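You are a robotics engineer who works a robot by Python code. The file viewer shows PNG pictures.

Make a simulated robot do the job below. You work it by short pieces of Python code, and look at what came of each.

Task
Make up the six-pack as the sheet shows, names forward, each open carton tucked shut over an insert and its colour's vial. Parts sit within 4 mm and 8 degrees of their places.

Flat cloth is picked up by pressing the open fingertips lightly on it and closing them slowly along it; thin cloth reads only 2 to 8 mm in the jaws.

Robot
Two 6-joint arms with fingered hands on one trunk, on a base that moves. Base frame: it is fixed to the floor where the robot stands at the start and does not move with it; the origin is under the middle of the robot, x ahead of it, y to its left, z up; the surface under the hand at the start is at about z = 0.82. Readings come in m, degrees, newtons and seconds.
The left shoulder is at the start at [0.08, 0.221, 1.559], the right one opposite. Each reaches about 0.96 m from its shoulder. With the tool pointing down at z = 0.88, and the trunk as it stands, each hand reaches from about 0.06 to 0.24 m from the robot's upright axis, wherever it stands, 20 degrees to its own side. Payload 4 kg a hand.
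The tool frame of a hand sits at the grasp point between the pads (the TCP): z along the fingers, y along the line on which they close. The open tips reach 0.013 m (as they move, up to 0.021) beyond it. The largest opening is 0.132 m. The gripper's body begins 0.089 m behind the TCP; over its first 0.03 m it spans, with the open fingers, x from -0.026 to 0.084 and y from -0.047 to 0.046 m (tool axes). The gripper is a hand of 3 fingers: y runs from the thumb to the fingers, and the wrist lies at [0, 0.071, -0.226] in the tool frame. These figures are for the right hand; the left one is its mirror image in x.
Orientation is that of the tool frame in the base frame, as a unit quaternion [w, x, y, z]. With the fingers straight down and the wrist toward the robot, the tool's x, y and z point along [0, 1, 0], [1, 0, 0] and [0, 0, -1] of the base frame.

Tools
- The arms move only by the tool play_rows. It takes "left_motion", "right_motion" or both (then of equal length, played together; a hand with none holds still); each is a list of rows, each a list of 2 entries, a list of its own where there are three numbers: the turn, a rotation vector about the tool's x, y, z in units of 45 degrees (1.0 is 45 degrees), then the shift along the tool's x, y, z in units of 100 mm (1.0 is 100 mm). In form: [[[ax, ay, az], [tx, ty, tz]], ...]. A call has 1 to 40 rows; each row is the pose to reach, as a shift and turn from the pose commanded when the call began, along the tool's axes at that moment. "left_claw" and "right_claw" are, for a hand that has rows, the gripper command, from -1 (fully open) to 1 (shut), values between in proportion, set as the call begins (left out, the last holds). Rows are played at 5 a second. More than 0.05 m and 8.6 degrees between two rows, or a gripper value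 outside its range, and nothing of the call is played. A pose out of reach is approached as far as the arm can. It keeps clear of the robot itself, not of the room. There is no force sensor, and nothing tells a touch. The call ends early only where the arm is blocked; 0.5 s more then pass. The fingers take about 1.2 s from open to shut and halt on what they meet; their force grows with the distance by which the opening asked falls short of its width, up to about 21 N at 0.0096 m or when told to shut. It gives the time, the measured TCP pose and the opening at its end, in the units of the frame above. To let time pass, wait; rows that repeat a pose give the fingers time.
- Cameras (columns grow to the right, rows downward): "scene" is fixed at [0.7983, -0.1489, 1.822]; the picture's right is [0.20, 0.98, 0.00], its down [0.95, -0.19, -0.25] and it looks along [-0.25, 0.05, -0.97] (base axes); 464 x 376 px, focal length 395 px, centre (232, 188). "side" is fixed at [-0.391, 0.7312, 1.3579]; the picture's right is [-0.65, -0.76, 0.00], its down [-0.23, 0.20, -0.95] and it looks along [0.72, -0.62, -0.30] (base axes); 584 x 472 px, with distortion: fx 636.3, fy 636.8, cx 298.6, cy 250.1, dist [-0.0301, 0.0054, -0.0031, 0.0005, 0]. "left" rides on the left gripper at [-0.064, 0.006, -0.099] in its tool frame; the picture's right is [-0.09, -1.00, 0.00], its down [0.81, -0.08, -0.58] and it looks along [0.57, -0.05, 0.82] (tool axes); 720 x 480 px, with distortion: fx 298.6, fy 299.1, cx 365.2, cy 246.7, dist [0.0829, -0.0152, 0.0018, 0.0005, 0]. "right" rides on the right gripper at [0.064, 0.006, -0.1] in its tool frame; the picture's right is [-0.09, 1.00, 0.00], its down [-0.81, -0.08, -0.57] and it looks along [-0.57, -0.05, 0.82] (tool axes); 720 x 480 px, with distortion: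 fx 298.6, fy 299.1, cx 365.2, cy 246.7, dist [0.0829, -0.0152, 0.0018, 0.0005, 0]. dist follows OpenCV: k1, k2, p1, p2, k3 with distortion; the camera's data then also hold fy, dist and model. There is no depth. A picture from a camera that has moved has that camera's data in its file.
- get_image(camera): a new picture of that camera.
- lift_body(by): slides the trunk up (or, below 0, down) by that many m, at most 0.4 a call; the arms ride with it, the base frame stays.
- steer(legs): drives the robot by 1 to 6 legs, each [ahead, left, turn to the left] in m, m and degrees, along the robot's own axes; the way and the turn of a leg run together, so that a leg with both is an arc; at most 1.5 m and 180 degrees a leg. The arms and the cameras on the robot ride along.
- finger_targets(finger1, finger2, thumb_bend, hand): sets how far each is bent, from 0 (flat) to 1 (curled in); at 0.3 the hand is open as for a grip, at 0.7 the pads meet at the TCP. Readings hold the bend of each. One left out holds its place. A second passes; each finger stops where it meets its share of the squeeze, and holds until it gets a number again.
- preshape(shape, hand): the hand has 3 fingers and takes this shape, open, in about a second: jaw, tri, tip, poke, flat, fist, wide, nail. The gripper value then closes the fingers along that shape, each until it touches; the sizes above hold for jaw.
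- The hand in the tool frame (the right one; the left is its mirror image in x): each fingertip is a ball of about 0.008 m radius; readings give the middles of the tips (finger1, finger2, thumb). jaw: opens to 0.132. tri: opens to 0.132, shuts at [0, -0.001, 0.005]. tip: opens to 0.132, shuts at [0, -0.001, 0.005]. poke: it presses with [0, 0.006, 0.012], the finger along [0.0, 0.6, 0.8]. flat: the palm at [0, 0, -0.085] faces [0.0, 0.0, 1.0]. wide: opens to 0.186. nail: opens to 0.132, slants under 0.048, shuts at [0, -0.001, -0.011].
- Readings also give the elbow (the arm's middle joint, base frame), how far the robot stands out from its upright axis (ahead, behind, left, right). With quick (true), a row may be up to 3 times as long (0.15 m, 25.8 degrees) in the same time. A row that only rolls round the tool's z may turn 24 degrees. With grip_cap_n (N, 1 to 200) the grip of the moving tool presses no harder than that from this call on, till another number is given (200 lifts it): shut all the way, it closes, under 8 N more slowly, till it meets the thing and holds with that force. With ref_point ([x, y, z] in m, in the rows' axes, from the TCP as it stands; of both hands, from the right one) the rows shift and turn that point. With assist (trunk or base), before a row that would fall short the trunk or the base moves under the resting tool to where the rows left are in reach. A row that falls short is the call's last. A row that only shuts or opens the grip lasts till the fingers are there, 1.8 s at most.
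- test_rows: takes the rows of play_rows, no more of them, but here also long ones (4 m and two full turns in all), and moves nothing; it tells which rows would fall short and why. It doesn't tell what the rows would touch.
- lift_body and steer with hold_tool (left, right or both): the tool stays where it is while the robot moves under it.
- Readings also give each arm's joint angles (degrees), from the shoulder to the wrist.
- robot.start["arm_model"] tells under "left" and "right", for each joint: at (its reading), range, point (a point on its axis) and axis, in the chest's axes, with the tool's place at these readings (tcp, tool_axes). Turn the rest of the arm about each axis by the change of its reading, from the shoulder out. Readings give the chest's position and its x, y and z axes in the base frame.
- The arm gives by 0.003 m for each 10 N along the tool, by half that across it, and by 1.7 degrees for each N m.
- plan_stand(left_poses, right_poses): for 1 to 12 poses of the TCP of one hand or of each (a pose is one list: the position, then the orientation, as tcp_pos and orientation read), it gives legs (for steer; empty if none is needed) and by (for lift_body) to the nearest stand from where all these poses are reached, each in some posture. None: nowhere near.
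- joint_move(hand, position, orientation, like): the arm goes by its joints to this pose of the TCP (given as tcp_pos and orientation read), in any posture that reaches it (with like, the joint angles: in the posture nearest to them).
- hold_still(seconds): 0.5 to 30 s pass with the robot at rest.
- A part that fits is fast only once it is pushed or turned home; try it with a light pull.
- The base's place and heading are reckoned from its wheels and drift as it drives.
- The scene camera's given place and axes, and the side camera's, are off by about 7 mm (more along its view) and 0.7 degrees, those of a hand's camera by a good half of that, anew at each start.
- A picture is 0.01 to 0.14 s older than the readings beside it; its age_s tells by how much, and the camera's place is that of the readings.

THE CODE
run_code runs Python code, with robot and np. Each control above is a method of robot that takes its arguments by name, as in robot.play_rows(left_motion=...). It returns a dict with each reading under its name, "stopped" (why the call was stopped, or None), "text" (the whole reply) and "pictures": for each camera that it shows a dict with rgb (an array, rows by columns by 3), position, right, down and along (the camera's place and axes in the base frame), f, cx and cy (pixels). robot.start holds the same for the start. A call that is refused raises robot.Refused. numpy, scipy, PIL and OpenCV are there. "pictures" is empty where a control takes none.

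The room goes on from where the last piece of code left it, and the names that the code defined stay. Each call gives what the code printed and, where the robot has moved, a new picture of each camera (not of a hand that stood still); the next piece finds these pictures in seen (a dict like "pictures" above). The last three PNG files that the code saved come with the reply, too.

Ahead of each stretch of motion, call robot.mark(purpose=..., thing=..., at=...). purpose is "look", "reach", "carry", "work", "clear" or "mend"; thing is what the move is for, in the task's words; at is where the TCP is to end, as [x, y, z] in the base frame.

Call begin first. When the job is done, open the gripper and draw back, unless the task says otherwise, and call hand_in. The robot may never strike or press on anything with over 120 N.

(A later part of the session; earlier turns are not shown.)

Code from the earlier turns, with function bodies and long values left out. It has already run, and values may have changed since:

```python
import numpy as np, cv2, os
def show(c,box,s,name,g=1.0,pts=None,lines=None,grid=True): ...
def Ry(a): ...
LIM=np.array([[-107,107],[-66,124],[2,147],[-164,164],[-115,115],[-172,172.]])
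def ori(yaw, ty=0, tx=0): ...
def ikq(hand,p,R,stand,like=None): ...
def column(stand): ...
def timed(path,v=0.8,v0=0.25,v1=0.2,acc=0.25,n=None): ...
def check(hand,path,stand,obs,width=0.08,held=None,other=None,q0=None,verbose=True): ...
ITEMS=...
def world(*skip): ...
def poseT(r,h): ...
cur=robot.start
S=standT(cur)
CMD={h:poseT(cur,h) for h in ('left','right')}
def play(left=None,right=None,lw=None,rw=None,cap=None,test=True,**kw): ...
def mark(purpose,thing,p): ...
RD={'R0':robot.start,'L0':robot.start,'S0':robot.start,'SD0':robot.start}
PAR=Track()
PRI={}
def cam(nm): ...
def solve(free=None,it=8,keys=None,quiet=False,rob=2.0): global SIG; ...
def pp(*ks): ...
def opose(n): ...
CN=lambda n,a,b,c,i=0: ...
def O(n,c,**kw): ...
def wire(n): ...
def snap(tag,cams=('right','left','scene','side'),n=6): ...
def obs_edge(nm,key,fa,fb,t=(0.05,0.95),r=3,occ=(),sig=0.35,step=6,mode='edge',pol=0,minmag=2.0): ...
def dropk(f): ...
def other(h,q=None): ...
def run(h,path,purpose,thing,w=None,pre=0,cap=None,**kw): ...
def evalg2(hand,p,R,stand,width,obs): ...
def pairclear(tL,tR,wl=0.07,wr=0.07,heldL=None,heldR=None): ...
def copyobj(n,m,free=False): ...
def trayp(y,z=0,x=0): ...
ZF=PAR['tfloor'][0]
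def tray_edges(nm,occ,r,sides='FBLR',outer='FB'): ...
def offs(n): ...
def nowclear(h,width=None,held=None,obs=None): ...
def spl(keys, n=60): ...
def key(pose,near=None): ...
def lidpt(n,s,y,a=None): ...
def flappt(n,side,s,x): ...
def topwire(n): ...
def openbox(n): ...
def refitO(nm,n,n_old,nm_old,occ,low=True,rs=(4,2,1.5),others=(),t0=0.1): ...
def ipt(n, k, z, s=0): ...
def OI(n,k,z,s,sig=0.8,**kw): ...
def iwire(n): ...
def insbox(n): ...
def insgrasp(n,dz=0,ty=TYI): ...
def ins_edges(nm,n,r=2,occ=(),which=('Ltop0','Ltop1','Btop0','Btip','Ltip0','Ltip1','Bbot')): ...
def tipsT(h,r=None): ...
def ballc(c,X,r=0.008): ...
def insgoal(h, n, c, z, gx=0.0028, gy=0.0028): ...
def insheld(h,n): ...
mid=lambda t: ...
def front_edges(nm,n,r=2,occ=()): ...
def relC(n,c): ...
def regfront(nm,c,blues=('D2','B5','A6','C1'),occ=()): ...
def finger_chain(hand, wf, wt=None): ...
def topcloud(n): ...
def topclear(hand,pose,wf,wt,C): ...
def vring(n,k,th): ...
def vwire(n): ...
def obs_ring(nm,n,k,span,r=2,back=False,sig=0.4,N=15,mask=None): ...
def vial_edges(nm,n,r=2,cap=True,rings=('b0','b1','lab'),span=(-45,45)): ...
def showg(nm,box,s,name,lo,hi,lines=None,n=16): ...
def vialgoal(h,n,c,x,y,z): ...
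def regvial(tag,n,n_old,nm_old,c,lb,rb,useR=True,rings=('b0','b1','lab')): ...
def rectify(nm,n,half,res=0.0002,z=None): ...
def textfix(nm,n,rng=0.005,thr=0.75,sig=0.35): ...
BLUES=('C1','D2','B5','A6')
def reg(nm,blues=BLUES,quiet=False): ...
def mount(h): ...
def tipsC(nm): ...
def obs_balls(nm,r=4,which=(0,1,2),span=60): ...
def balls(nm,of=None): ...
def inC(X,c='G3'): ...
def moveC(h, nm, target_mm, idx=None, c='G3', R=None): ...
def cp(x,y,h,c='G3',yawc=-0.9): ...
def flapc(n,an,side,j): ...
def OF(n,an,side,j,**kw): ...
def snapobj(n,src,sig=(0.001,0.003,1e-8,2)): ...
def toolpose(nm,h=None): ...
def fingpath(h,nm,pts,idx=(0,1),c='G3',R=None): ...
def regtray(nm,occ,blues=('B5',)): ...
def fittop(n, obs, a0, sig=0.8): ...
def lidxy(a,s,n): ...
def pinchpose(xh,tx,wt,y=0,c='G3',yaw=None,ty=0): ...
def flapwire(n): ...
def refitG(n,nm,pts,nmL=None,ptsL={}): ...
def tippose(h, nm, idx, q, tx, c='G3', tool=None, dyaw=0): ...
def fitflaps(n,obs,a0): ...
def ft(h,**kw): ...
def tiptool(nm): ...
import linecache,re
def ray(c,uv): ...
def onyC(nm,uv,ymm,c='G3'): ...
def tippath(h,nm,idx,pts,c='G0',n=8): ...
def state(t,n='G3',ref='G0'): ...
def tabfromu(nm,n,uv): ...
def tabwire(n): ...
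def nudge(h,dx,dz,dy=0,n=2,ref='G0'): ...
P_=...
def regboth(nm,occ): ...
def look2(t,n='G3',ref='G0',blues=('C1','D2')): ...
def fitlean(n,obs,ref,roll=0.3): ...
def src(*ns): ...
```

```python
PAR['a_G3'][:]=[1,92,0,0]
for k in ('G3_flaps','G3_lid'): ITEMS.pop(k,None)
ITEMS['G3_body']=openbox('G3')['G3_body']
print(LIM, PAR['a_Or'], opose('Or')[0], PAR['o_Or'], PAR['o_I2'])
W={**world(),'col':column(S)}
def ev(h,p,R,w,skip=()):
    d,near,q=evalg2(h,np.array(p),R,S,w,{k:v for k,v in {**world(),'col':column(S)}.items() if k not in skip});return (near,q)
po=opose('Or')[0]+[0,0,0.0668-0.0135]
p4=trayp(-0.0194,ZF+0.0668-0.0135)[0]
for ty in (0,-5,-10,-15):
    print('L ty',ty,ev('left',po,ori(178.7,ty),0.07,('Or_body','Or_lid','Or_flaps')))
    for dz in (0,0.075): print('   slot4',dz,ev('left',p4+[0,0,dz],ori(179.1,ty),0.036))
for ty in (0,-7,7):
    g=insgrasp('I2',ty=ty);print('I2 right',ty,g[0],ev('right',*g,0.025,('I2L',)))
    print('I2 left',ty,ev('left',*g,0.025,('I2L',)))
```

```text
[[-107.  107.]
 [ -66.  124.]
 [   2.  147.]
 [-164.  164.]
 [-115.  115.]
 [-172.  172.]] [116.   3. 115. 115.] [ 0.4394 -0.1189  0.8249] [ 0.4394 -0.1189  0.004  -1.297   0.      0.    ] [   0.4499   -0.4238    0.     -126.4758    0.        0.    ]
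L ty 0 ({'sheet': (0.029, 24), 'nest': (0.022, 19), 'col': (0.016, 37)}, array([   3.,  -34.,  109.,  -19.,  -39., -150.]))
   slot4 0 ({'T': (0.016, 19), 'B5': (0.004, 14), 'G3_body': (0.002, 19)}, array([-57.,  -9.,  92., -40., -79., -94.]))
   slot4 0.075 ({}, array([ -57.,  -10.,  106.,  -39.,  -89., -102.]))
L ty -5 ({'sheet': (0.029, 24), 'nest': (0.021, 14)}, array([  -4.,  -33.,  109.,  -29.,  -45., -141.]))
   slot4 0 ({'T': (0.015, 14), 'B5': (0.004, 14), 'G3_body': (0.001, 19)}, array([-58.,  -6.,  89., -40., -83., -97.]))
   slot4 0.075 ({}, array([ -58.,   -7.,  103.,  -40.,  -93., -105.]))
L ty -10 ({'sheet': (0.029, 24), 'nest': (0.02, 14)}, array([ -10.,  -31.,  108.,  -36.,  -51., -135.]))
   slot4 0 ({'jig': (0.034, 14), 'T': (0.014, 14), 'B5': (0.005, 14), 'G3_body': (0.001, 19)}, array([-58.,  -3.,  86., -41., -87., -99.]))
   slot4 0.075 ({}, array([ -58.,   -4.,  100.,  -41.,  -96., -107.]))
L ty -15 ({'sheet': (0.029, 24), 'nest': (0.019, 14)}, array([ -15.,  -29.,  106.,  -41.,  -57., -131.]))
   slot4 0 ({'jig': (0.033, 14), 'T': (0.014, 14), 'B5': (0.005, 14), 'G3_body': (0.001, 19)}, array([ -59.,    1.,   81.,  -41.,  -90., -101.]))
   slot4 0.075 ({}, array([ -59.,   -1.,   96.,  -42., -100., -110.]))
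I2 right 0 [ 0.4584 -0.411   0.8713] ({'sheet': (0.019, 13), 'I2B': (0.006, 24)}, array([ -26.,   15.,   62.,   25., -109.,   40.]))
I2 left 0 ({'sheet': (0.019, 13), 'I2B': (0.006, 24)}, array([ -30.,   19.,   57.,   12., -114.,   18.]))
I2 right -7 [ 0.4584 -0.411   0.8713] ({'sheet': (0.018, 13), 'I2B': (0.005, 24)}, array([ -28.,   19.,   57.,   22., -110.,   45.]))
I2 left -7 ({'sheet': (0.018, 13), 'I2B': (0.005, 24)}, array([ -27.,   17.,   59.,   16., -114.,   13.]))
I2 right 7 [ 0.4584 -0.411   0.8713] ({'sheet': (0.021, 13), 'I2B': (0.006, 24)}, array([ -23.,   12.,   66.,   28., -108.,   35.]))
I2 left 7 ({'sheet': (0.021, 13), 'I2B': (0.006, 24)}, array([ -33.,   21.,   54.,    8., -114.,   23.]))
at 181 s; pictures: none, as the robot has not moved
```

```python
kL=key(CMD['left'],170);pO=opose('Or')[0]
pathL=spl([kL,(0.405,-0.172,0.938,173,4),(0.443,-0.168,0.917,177.5,-2),(0.451,-0.14,0.895,178.7,-5),(0.4512,pO[1]-0.002,0.887,178.7,-5)])
check('left',pathL,S,world(),0.092)
kR=key(CMD['right'],180);gI=insgrasp('I2',ty=-7);print(np.round(kR,4))
drag=nudge('right',0,0.2,2.6,n=2);k1=key(drag[-1],180)
pathR=spl([k1,(k1[0],k1[1],0.918,179,0,4),(0.362,-0.385,0.94,150,0,0),(0.39,-0.43,0.945,85,-3,0),(0.43,-0.425,0.935,15,-6,0),(gI[0][0]-0.003,gI[0][1],0.908,-30,-7,0),(gI[0][0]-0.001,gI[0][1],0.895,-36.5,-7,0)])
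check('right',pathR,S,world(),0.025)
tR=drag+timed(pathR,v=0.95,v0=0.15,v1=0.25,acc=0.3);tL=timed(pathL,v=0.45,v0=0.15,v1=0.12,acc=0.1);print(len(tL),len(tR))
print(pairclear([CMD['left']]*3+tL,tR,0.092,0.025))
for dz in (0,0.075): print(pairclear([(p4+[0,0,dz],ori(179.1,-5))],[gI],0.036,0.002))
```

```text
left len 3.0 qmin [ -14.  -46.  110.  -30.  -54. -151.] qmax [  -2.  -30.  124.   -9.  -38. -135.] near {'sheet': (0.013, 59, 24), 'nest': (0.028, 59, 14), 'Or_body': (0.015, 51, 19), 'Or_lid': (0.01, 59, 21), 'Or_flaps': (0.017, 59, 13), 'column': (0.033, 59, 37)}
[  0.346   -0.3454   0.9063 179.1     -0.       5.    ]
right len 25.4 qmin [ -56.  -21.   63.  -40. -129. -137.] qmax [-28.  17. 110.  23. -49.  47.] near {'sheet': (0.03, 59, 13), 'B5': (0.033, 9, 24), 'D2': (0.002, 0, 19), 'I2L': (0.017, 59, 14), 'I2B': (0.014, 59, 24), 'G3_body': (-0.002, 0, 24)}
10 32
[0.113 0.112 0.108 0.107 0.109 0.105 0.096 0.089 0.09  0.098 0.109 0.118 0.125 0.125 0.125 0.125 0.126 0.129 0.133 0.139 0.146 0.154 0.156 0.15
 0.145 0.142 0.142 0.145 0.15  0.156 0.162 0.167]
[-0.024]
[-0.043]
at 181 s; pictures: none, as the robot has not moved
```

```python
for yaw in (120,90,60,30,0,-20,-36.5):
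    print(yaw,[[int(round(ikq('right',np.array(p),ori(yaw,ty,tx),S)[4])) for ty,tx in ((0,0),(-10,0),(10,0),(0,10),(0,-10))] for p in ((0.39,-0.43,0.935),(0.43,-0.43,0.92),(0.42,-0.47,0.91))])
for yaw in (90,45,0,-36):
    print(yaw,[[float(pairclear([(p4+[0,0,dz],ori(179.1,-5)) for dz in (0,0.075)],[(np.array(p),ori(yaw,-7))],0.036,0.002).min())] for p in ((0.43,-0.48,0.90),(0.43,-0.52,0.90),(0.42,-0.55,0.90),(0.40,-0.58,0.95),(0.45,-0.5,0.89))])
```

```text
120 [[-85, -75, -93, -86, -85], [-82, -72, -89, -83, -82], [-77, -67, -85, -77, -78]]
90 [[-104, -97, -109, -108, -100], [-100, -94, -105, -104, -96], [-96, -89, -101, -100, -92]]
60 [[-119, -115, -122, -124, -113], [-115, -112, -118, -120, -109], [-112, -108, -115, -116, -106]]
30 [[-129, -128, -131, -135, -122], [-125, -124, -126, -129, -118], [-122, -121, -124, -127, -116]]
0 [[-131, -132, -131, -137, -124], [-127, -128, -127, -132, -120], [-126, -126, -126, -131, -119]]
-20 [[-128, -130, -127, -134, -121], [-124, -126, -123, -129, -118], [-125, -126, -123, -129, -118]]
-36.5 [[-123, -126, -120, -129, -116], [-120, -122, -117, -124, -113], [-121, -122, -118, -126, -114]]
90 [[-0.053], [-0.022], [0.001], [0.02], [-0.032]]
45 [[-0.035], [-0.017], [-0.002], [0.011], [-0.031]]
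0 [[-0.025], [-0.007], [0.008], [0.02], [-0.022]]
-36 [[-0.005], [0.009], [0.022], [0.037], [-0.003]]
at 181 s; pictures: none, as the robot has not moved
```

```python
LP4=[(p4+[0,0,dz],ori(179.1,tyl)) for dz in (0,0.075) for tyl in (-2,)]
for yaw,ty in ((179,0),(179,-12),(179,12),(150,0),(150,-12),(120,-12)):
    out=[]
    for p in ((0.36,-0.50,0.94),(0.36,-0.53,0.94),(0.36,-0.56,0.94),(0.40,-0.54,0.92)):
        g=(np.array(p),ori(yaw,ty));out.append((float(pairclear(LP4,[g],0.036,0.025).min()),ikq('right',*g,S).round(0)[[0,1,2,4,5]].tolist()))
    print(yaw,ty,out)
for ty in (0,-2,-5): print(ty,ev('left',po+[0.012,0,0.004],ori(178.7,ty),0.092,('Or_body','Or_lid','Or_flaps')),ev('left',po+[0.0,0,0.04],ori(178.7,ty),0.036,('Or_body','Or_lid','Or_flaps')))
```

```text
179 0 [(0.012, [-17.0, -22.0, 113.0, -52.0, 172.0]), (0.042, [-10.0, -21.0, 113.0, -53.0, 164.0]), (0.067, [-3.0, -20.0, 112.0, -55.0, 156.0]), (0.051, [-10.0, -15.0, 104.0, -51.0, 163.0])]
179 -12 [(0.04, [-6.0, -21.0, 111.0, -56.0, 160.0]), (0.069, [0.0, -19.0, 110.0, -59.0, 154.0]), (0.099, [6.0, -17.0, 108.0, -63.0, 148.0]), (0.087, [-1.0, -13.0, 101.0, -57.0, 154.0])]
179 12 [(-0.031, [-28.0, -22.0, 112.0, -52.0, -174.0]), (-0.003, [-21.0, -22.0, 112.0, -50.0, 177.0]), (0.026, [-14.0, -22.0, 112.0, -49.0, 168.0]), (0.012, [-19.0, -16.0, 104.0, -48.0, 176.0])]
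150 0 [(-0.019, [-25.0, -21.0, 112.0, -58.0, -142.0]), (0.01, [-18.0, -21.0, 112.0, -56.0, -150.0]), (0.04, [-11.0, -20.0, 112.0, -54.0, -158.0]), (0.025, [-17.0, -14.0, 104.0, -54.0, -151.0])]
150 -12 [(0.018, [-15.0, -24.0, 114.0, -49.0, -152.0]), (0.048, [-7.0, -23.0, 113.0, -49.0, -162.0]), (0.076, [-1.0, -22.0, 112.0, -50.0, -171.0]), (0.057, [-8.0, -16.0, 105.0, -47.0, -162.0])]
120 -12 [(-0.02, [-26.0, -23.0, 113.0, -64.0, -106.0]), (0.008, [-18.0, -23.0, 113.0, -60.0, -113.0]), (0.037, [-11.0, -22.0, 112.0, -57.0, -121.0]), (0.023, [-17.0, -16.0, 105.0, -58.0, -113.0])]
0 ({'sheet': (0.011, 24), 'nest': (0.025, 19), 'col': (0.012, 37)}, array([   5.,  -32.,  109.,  -18.,  -40., -153.])) ({'col': (0.015, 37)}, array([   3.,  -36.,  117.,  -17.,  -45., -152.]))
-2 ({'sheet': (0.011, 24), 'nest': (0.024, 14), 'col': (0.02, 37)}, array([   2.,  -32.,  109.,  -22.,  -42., -149.])) ({'col': (0.025, 37)}, array([   0.,  -35.,  117.,  -21.,  -47., -149.]))
-5 ({'sheet': (0.011, 24), 'nest': (0.024, 14), 'col': (0.031, 37)}, array([  -2.,  -31.,  109.,  -27.,  -45., -144.])) ({}, array([  -4.,  -34.,  116.,  -27.,  -50., -144.]))
at 181 s; pictures: none, as the robot has not moved
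```

```python
pathR=spl([k1,(k1[0],k1[1],0.917,178.5,0,4),(0.357,-0.39,0.935,170,-3,1),(0.385,-0.48,0.935,150,-9,0),(0.40,-0.55,0.92,138,-12,0)])
check('right',pathR,S,world(),0.025)
tR=drag+timed(pathR,v=0.8,v0=0.12,v1=0.25,acc=0.3);print(len(tL),len(tR),pairclear([CMD['left']]*2+tL,tR,0.092,0.025))
mark('reach','orange open carton',pathL[-1][0])
play(left=[CMD['left']]*2+tL,right=tR,lw=0.092)
snap(82)
print(nowclear('left'),nowclear('right'))
show(cam('L82'),(230,120,530,420),3.4,'b.png',0.7,lines=wire('Or')+topwire('Or'))
reg('R82')
show(cam('R82'),(0,100,720,480),1.8,'a.png',0.7,lines=wire('G3')+wire('B5')+iwire('I2'))
```

```text
right len 5.3 qmin [ -56.  -21.  105.  -30.  -54. -144.] qmax [  -9.  -17.  112.  -12.  -49. -134.] near {'A6': (0.023, 43, 14), 'B5': (0.024, 30, 14), 'D2': (0.002, 0, 19), 'G3_body': (-0.002, 0, 24)}
10 11 [0.113 0.112 0.105 0.117 0.146 0.167 0.184 0.21  0.242 0.271 0.293 0.299]
t 184.0 stopped None stand [  0.0668  -0.2351 -23.8      1.5583]
  left [ 0.45   -0.1221  0.8853] err mm [-1.2 -1.2 -1.7] deg [0.47 0.05 0.02] w 0.0915 q [  -2.1  -30.8  109.   -28.   -45.8 -143.2]
  right [ 0.4022 -0.5525  0.9191] err mm [ 2.2 -2.5 -0.9] deg [ 0.01 -0.29  0.16] w 0.0147 q [  -9.8  -15.4  103.7  -12.   -48.2 -143.3]
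{'sheet': (0.014, 24), 'nest': (0.027, 14), 'Or_body': (0.016, 14), 'Or_lid': (0.009, 21), 'Or_flaps': (0.018, 13)} {}
R82 0 fixes, rest mm None [0. 0. 0. 0. 0. 0.]
at 184 s; pictures: scene, right, left, side, b.png, a.png
```

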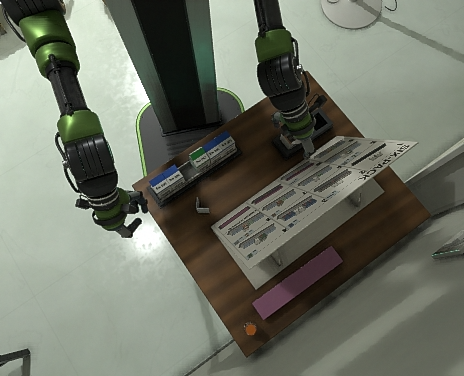

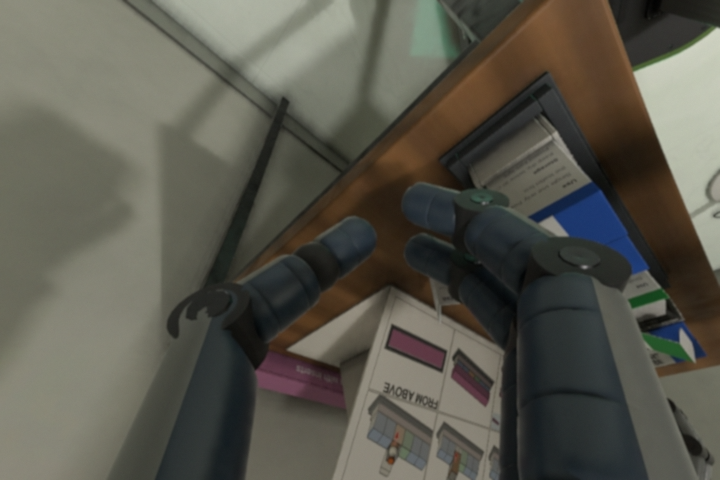

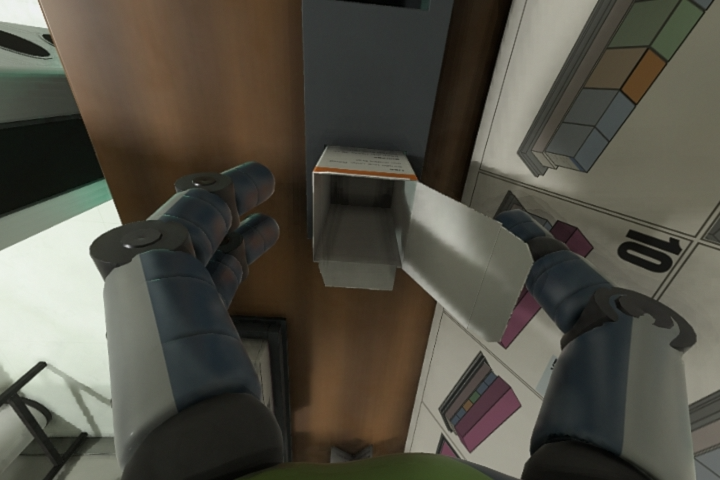

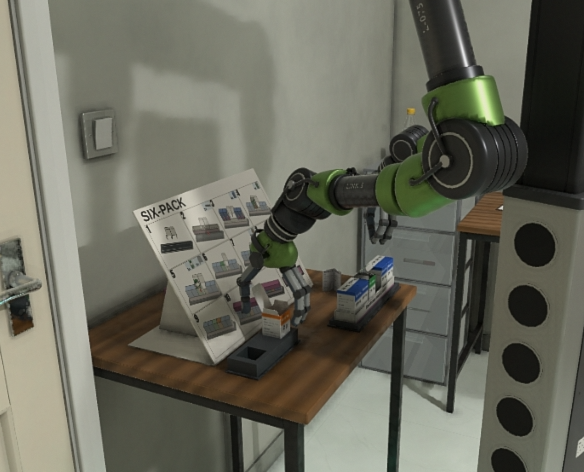

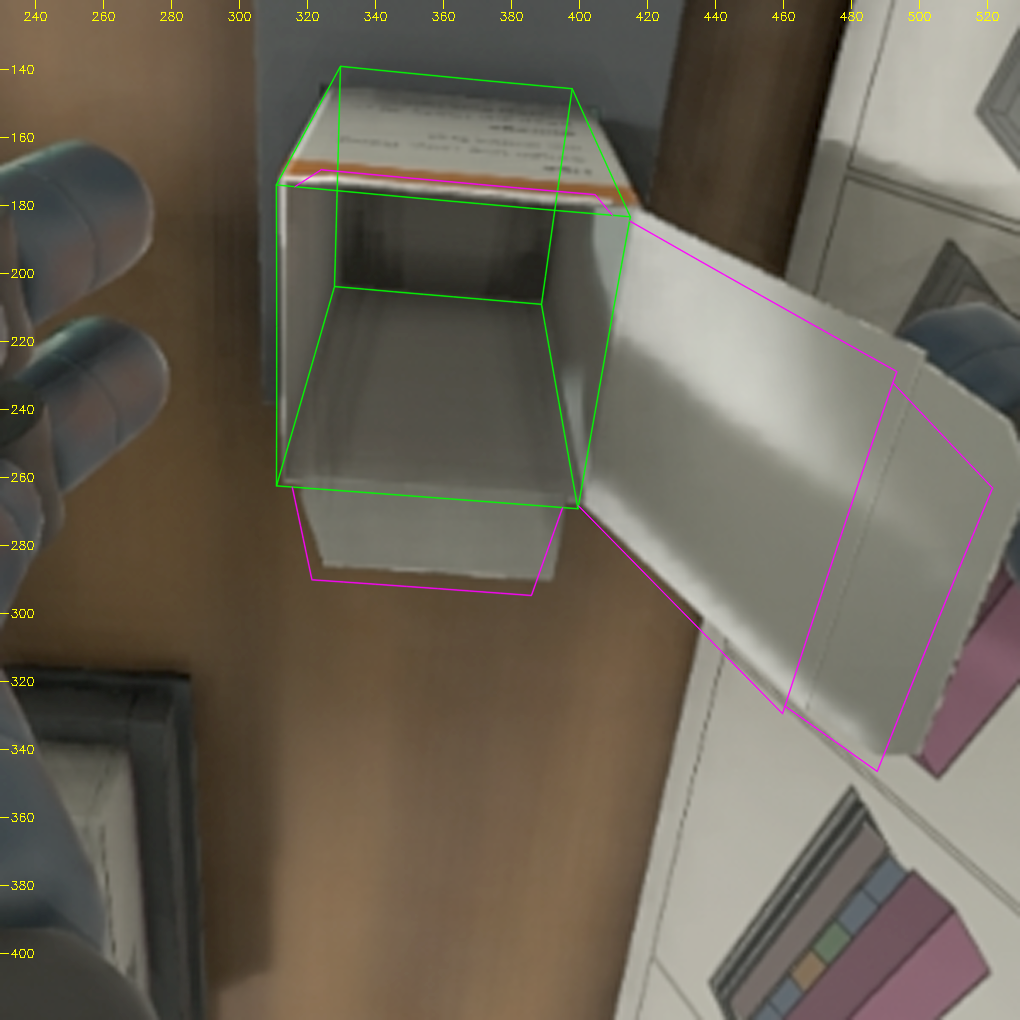

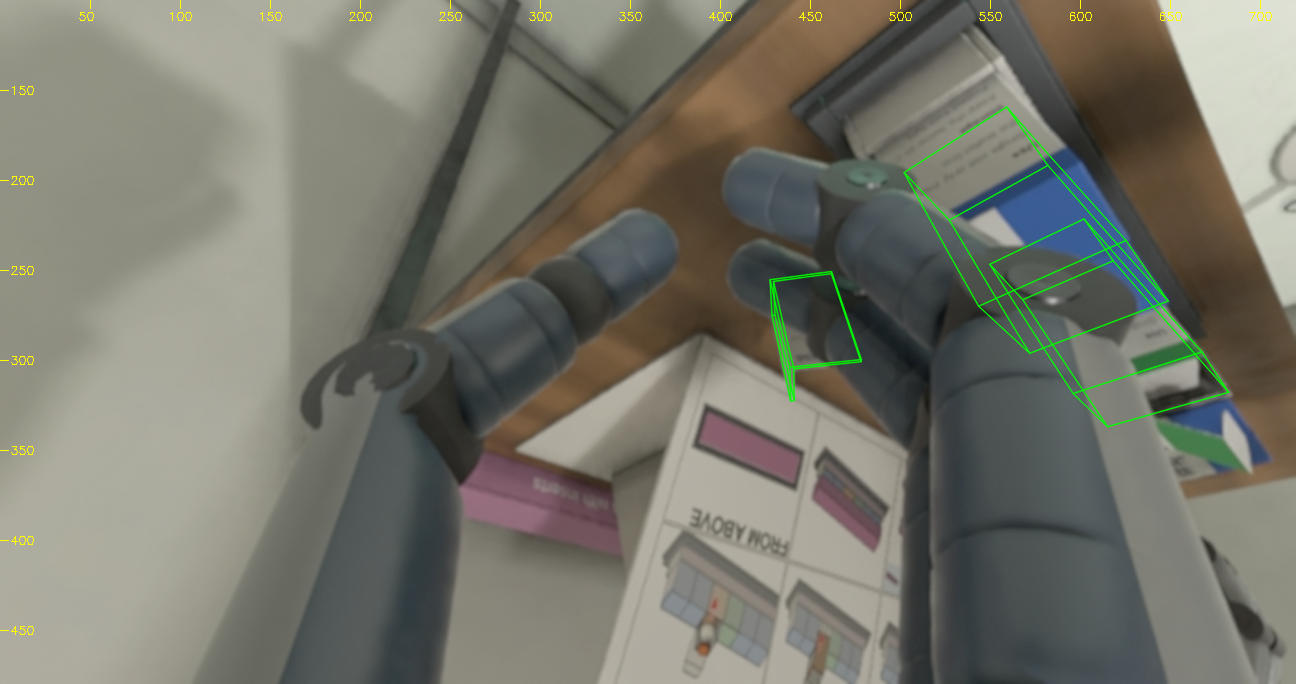

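```python
show(cam('R82'),(600,260,720,400),8,'a.png',0.7,lines=wire('G3')[1:2])
show(cam('S82'),(165,125,240,195),13,'b.png',0.7)
show(cam('SD82'),(330,245,410,325),12,'c.png',0.7)
```

```text
at 184 s; pictures: a.png, b.png, c.png
```

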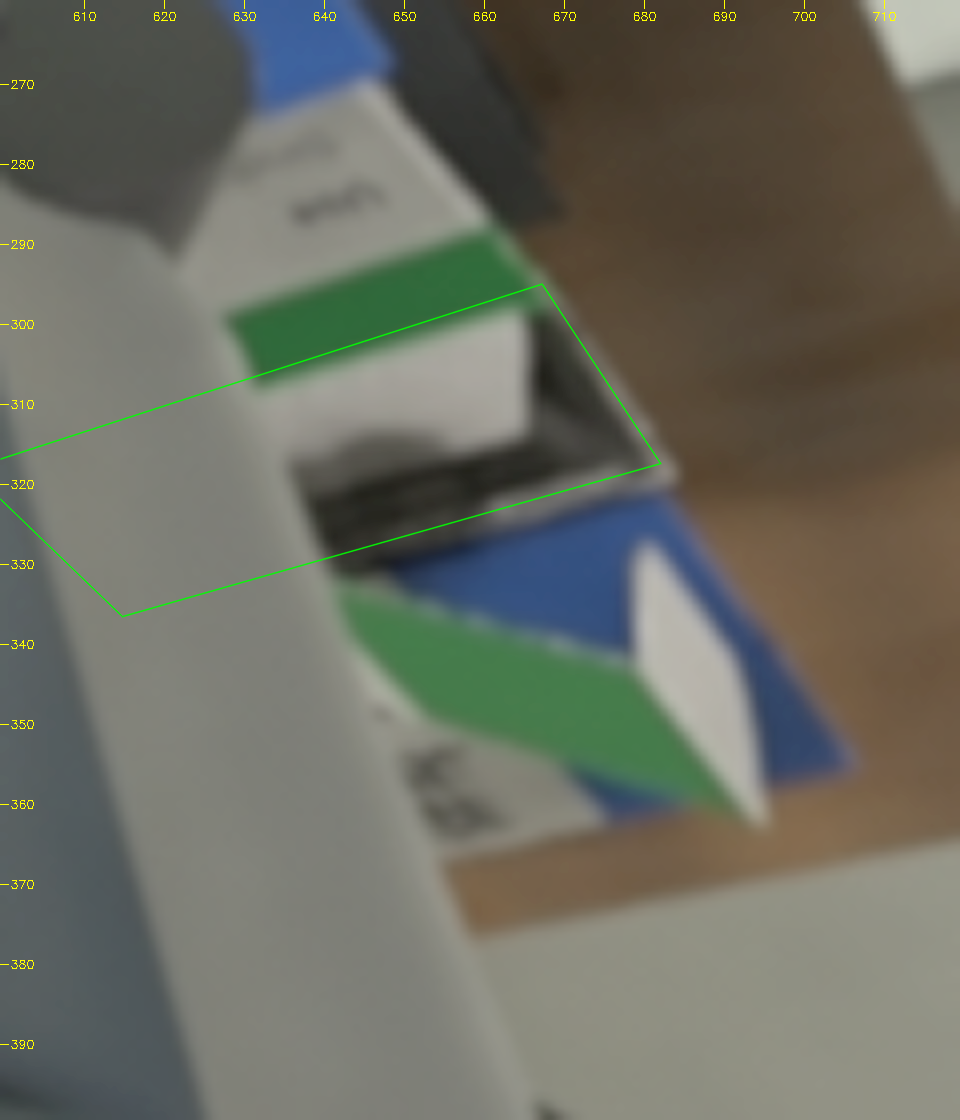

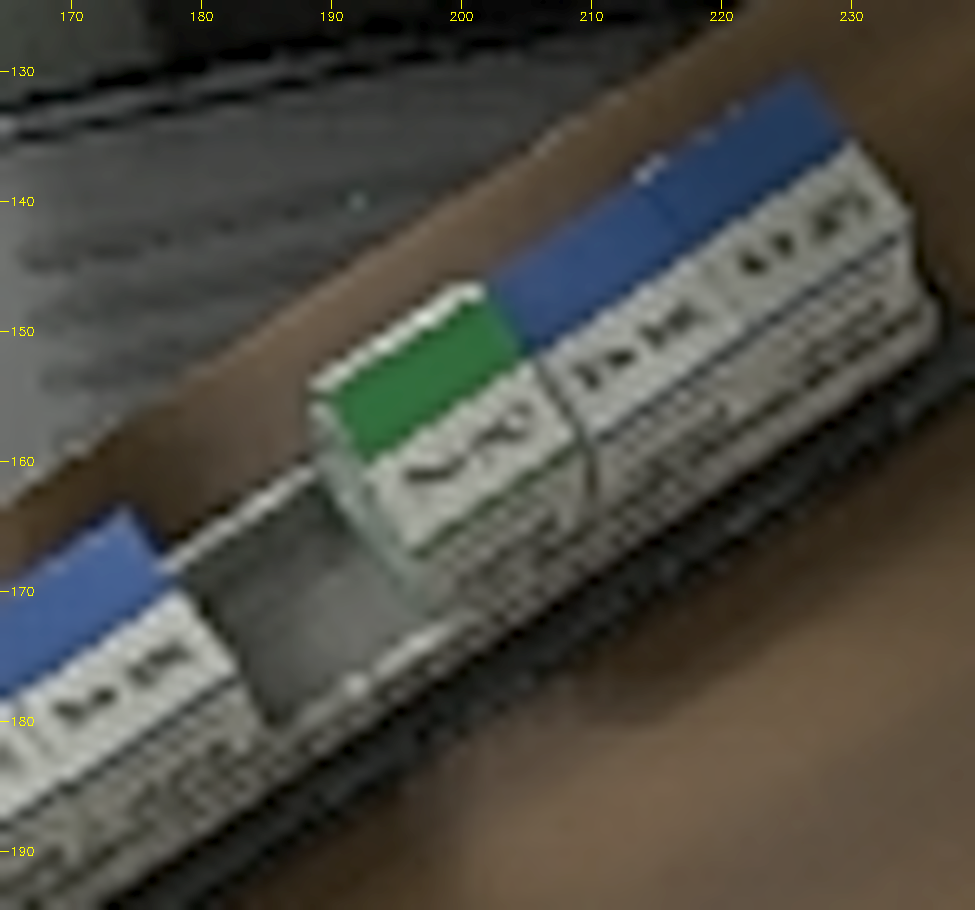

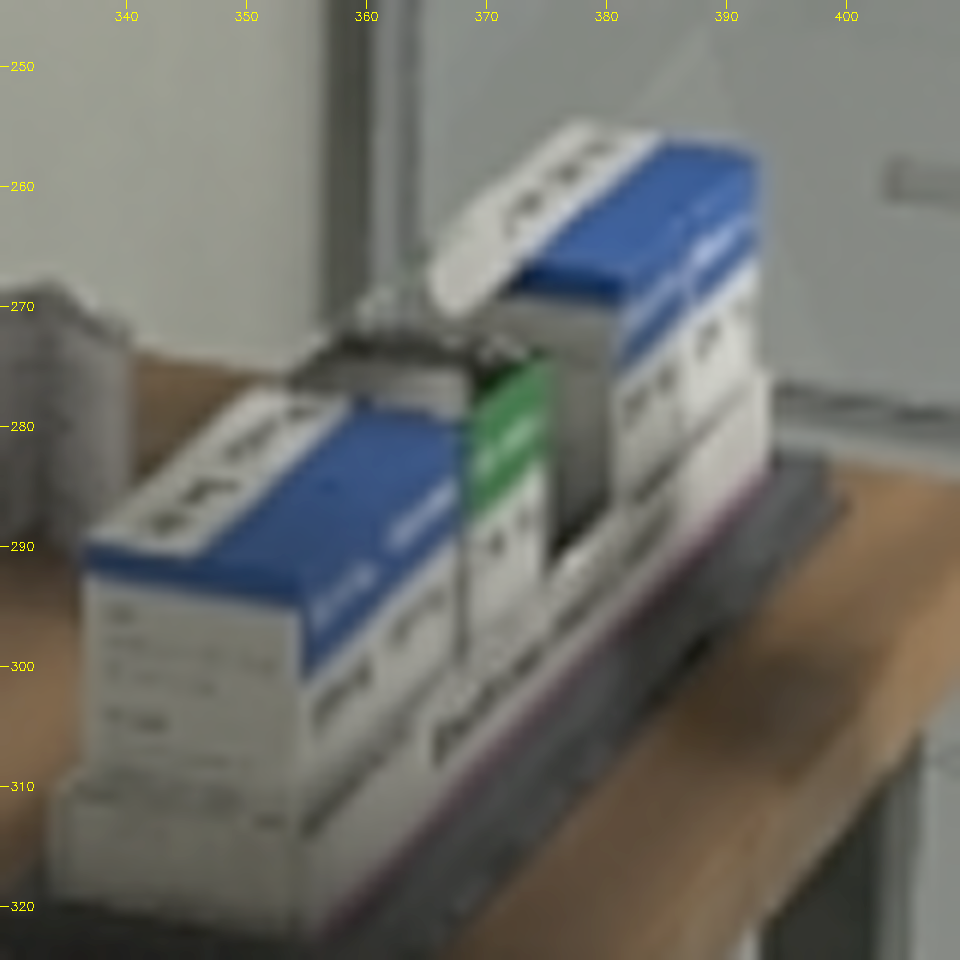

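```python
copyobj('G3','G0');PAR['o_G3'][1]+=0.0025;PRI['o_G3'][0][:]=PAR['o_G3'];PRI['o_G3'][1][:]=[0.0007,0.002,1e-8,1,1e-8,1e-8]
PRI['n_R82'][1][:3]=0.0012
O('B5',(-1,1,1),R82=(649,268.5));O('C1',(-1,1,1),R82=(707,355.5));O('D2',(-1,-1,1),R82=(683,321));O('G3',(-1,-1,1),R82=(668.5,296));O('G3',(-1,1,1),R82=(684,319.5))
solve(free=['n_R82','o_G3'],keys=lambda k:k[0]=='R82');pp('n_R82');print(offs('G3')*1000)
fittop('G3',[('R82','c',-1,(678.7,342)),('R82','c',1,(695,363)),('R82','t',-1,(681,327))],[40,100])
show(cam('R82'),(600,260,720,400),8,'a.png',0.7,lines=wire('G3')[1:2]+topwire('G3')[:1]+tabwire('G3'))
show(cam('SD82'),(330,245,410,325),12,'c.png',0.7,lines=topwire('G3')[:1]+tabwire('G3'))
```

```text
cost 4 blocks 5 bad []
n_R82 [-0.     -0.0005  0.0004 -0.0285  0.0409  0.004 ] +- [0.0008 0.0005 0.0009 0.0928 0.0835 0.0918]
[-0.3128 19.4333  3.0452]
cost 3 blocks 3 bad []
lid, tab [ 42.6 101.3] [0.5 1.6]
at 184 s; pictures: a.png, c.png
```

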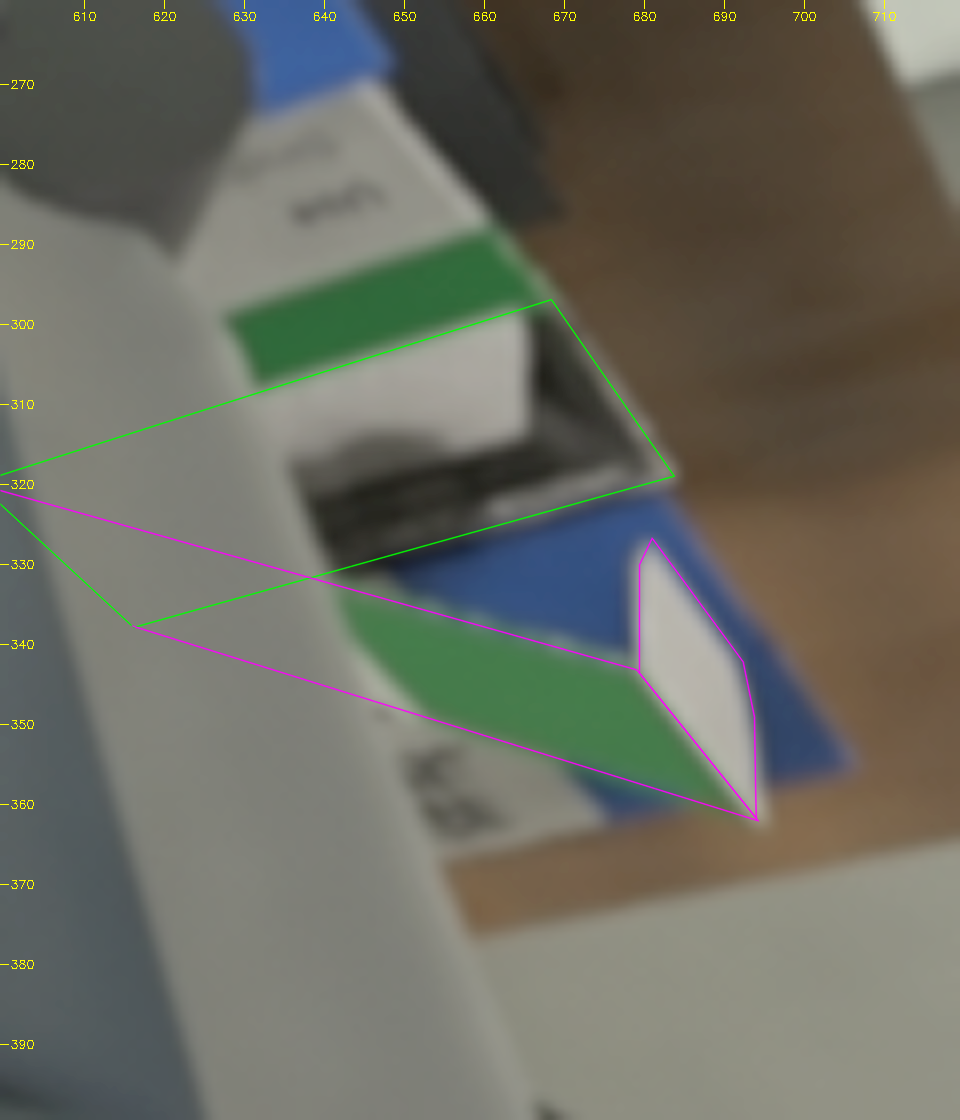

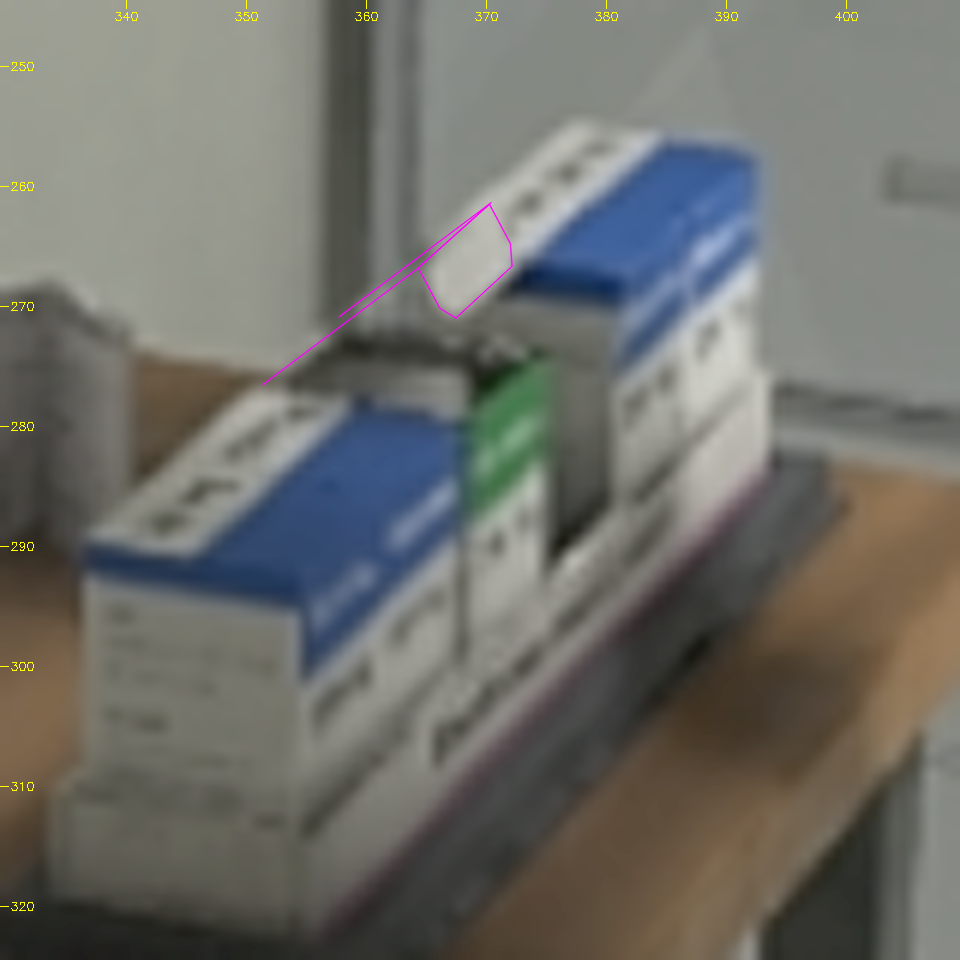

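```python
copyobj('G0','G3')
def thumbpose(q,yaw,ty,tx,c='G0',T=np.array([0,-0.0023,0.0017]),e=np.zeros(3)):
    p,Rc=opose(c);R=ori(yaw,ty,tx);return (p+Rc@(np.array(q)/1000+[0,0,0.0668])-R@T-e,R)
e=toolpose('R81')[0]-P_[-1][0];print('offset seen at 81',e, toolpose('R79')[0]-poseT(RD['R79'],'right')[0])
e=np.array([0.0006,-0.0005,0.0])
g=thumbpose((0.5,0,35),179.1,-10,4,e=e);k1=key(g,180);k0=key(CMD['right'],140)
path=spl([k0,(0.385,-0.49,0.937,150,-11,1),(0.356,-0.40,0.944,172,-10,3),[k1[0],k1[1]-0.012,k1[2]+0.004]+k1[3:],k1])
ITEMS.update({'G3_lid':(lidpt('G3',0.0187,0),np.array([0.0187,0.019,0.0008]),opose('G3')[1]@Ry(42.6-180))})
check('right',path,S,world(),0.012,other=other('right'))
run('right',path,'mend','green carton lid',v=0.8,v0=0.2,v1=0.12)
snap(83,('right',));regboth('R83',['G3']);print(inC(tipsC('R83'),'G0'),cur['right_bend'],cur['right_fingertips'])
show(cam('R83'),(290,100,510,310),4.5,'c.png',0.6)
show(cam('R83'),(290,100,510,310),4.5,'a.png',0.6,lines=wire('G3')+topwire('G3')[:1]+tabwire('G3')+balls('R83'))
```

```text
offset seen at 81 [ 0.0003 -0.0024  0.0016] [-0.0005  0.0001  0.0001]
right len 5.1 qmin [ -46.  -25.  105.  -13.  -50. -154.] qmax [  -9.  -17.  115.   -8.  -45. -143.] near {'A6': (0.026, 18, 14), 'B5': (0.03, 32, 14), 'D2': (0.025, 59, 19), 'G3_body': (0.019, 59, 14), 'G3_lid': (0.0, 59, 14)}
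t 186.4 stopped None stand [  0.0668  -0.2351 -23.8      1.5583]
  left [ 0.4501 -0.122   0.8854] err mm [-1.1 -1.1 -1.6] deg [0.47 0.05 0.02] w 0.0915 q [  -2.2  -30.8  109.   -28.1  -45.9 -143.1]
  right [ 0.3494 -0.3474  0.9327] err mm [ 0.4 -2.3  0.2] deg [-0.21  0.01  0.03] w 0.0147 q [ -46.2  -22.6  110.6  -13.1  -44.7 -147.3]
cost 7 blocks 5 bad []
R83 [-0.74 -0.74 -0.15 -0.02  0.03  0.02]
[[-25.2 -12.4  27. ]
 [-27.   11.3  30.8]
 [  0.9  -1.9  34.2]] [0.6, 0.6, 0.73] [[0.0118, 0.0237, 0.0048], [-0.0121, 0.0259, 0.0056], [0.0004, -0.0025, 0.0014]]
at 186 s; pictures: scene, right, side, c.png, a.png
```

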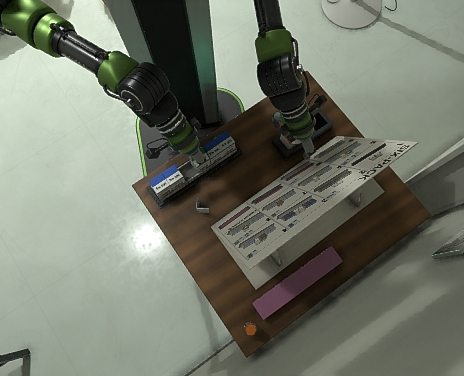

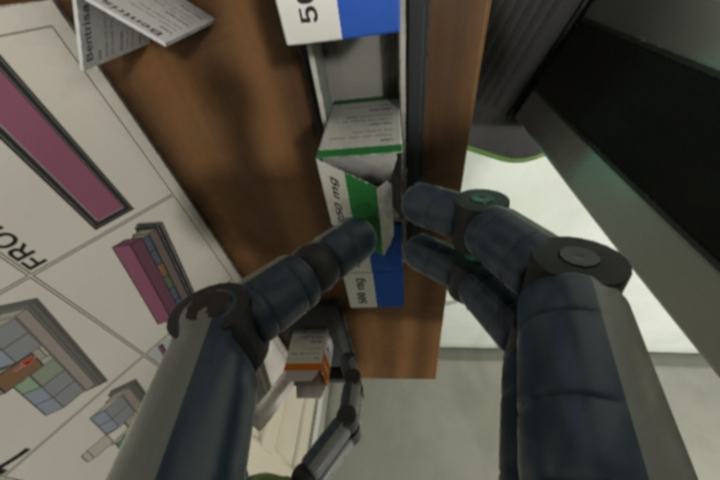

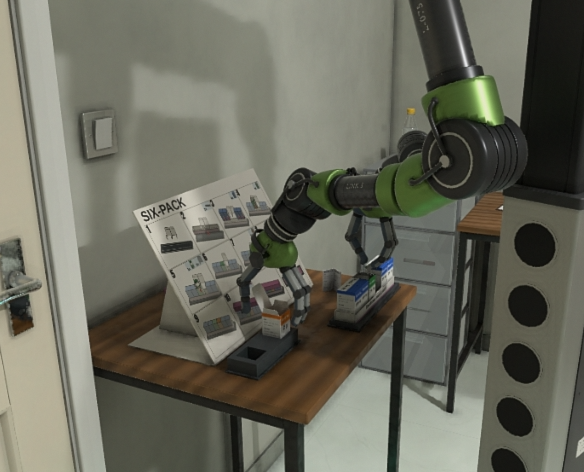

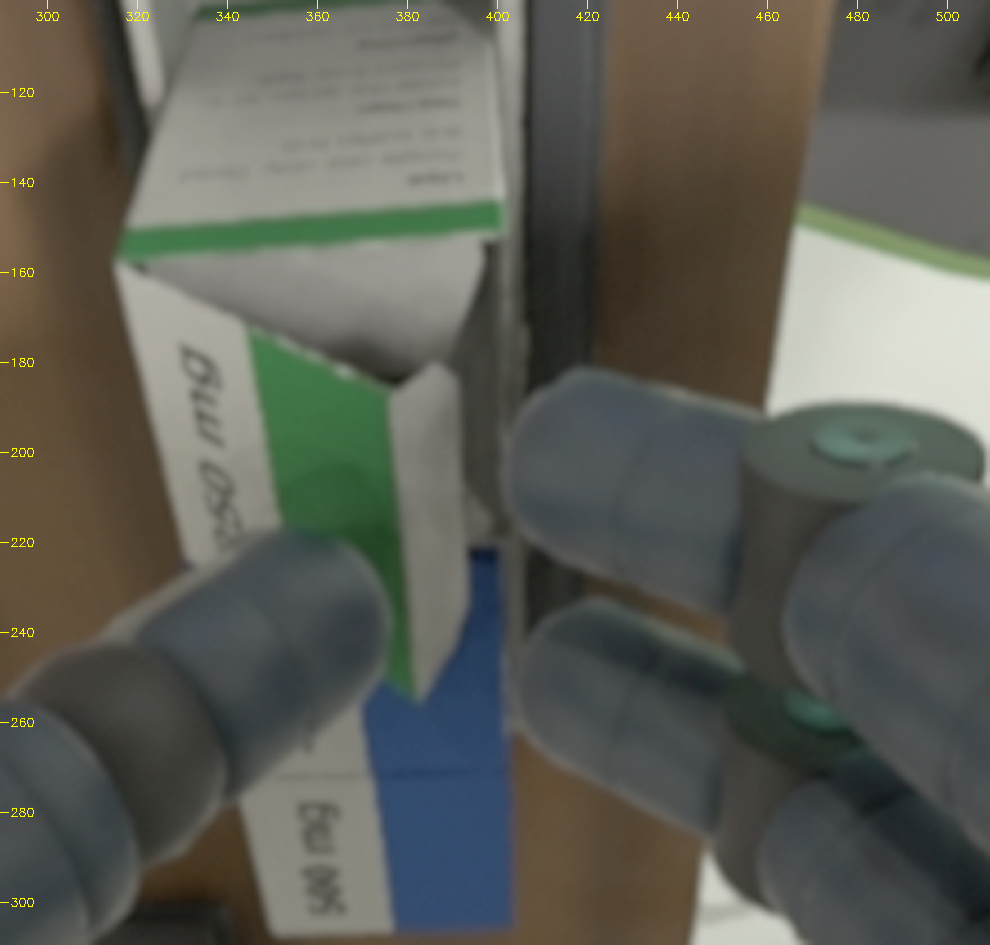

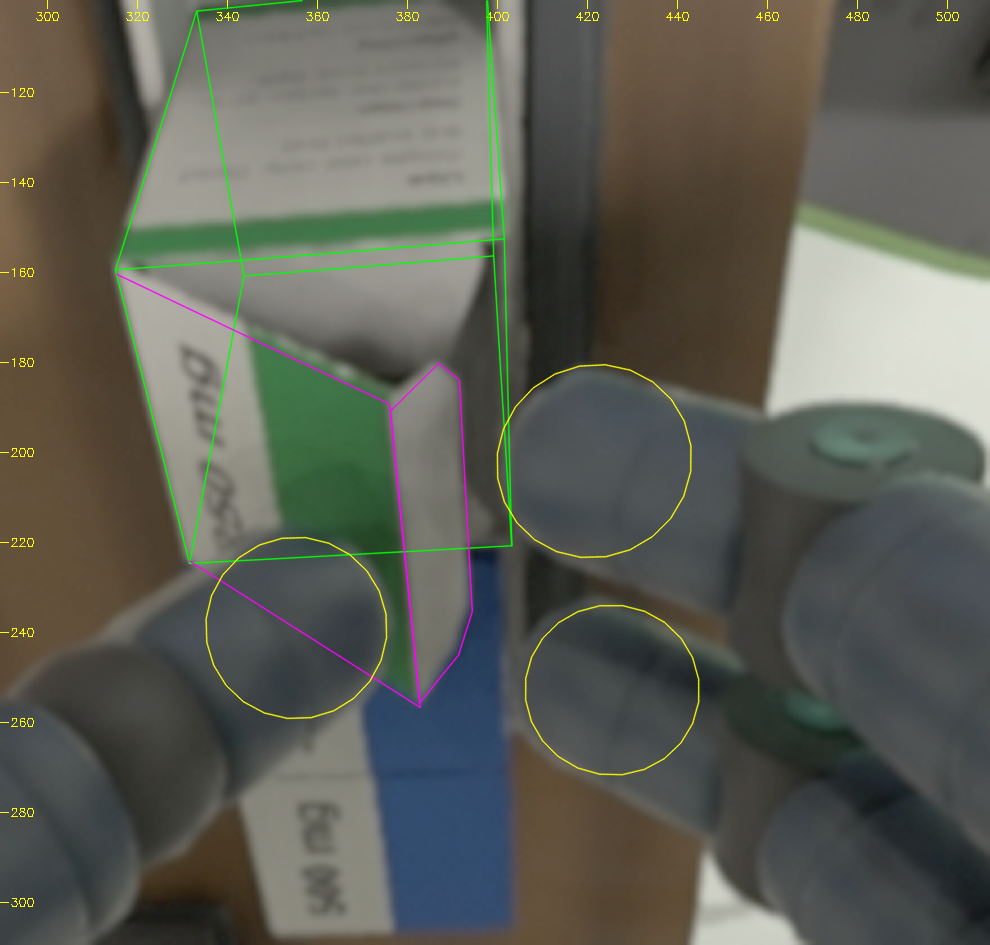

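```python
def tips_to(nm,pts,tx=None,c='G0',idx=(2,),h='right'):
    tx=key(CMD[h],180)[5] if tx is None else tx
    return [tippose(h,nm,idx,q,tx,c) for q in pts]
g=tips_to('R83',[(0,-1,31),(-1,-0.5,27.5),(-2.2,0,24),(-3.3,0,21),(-4,0,18.9)])
mark('mend','green carton lid',g[-1][0])
play(right=g)
snap(84,('right',),n=12);regboth('R84',['G3']);print(inC(tipsC('R84'),'G0'))
show(cam('R84'),(290,100,510,310),4.5,'c.png',0.6)
show(cam('R84'),(365,145,435,275),8,'a.png',0.6)
```

```text
t 187.7 stopped None stand [  0.0668  -0.2351 -23.8      1.5583]
  left [ 0.4499 -0.1221  0.8854] err mm [-1.3 -1.1 -1.6] deg [0.47 0.05 0.02] w 0.0915 q [  -2.2  -30.8  109.   -28.1  -45.9 -143.1]
  right [ 0.3455 -0.3449  0.9163] err mm [ 1.4 -1.7 -0.9] deg [-0.15 -0.08  0.02] w 0.0147 q [ -46.9  -22.6  108.   -14.4  -42.3 -145.4]
cost 4 blocks 5 bad []
R84 [ 0.15  0.7   0.23  0.02  0.   -0.  ]
[[-28.9 -10.3  11.5]
 [-30.8  13.4  15.4]
 [ -2.8   0.2  18.8]]
at 188 s; pictures: scene, right, side, c.png, a.png
```

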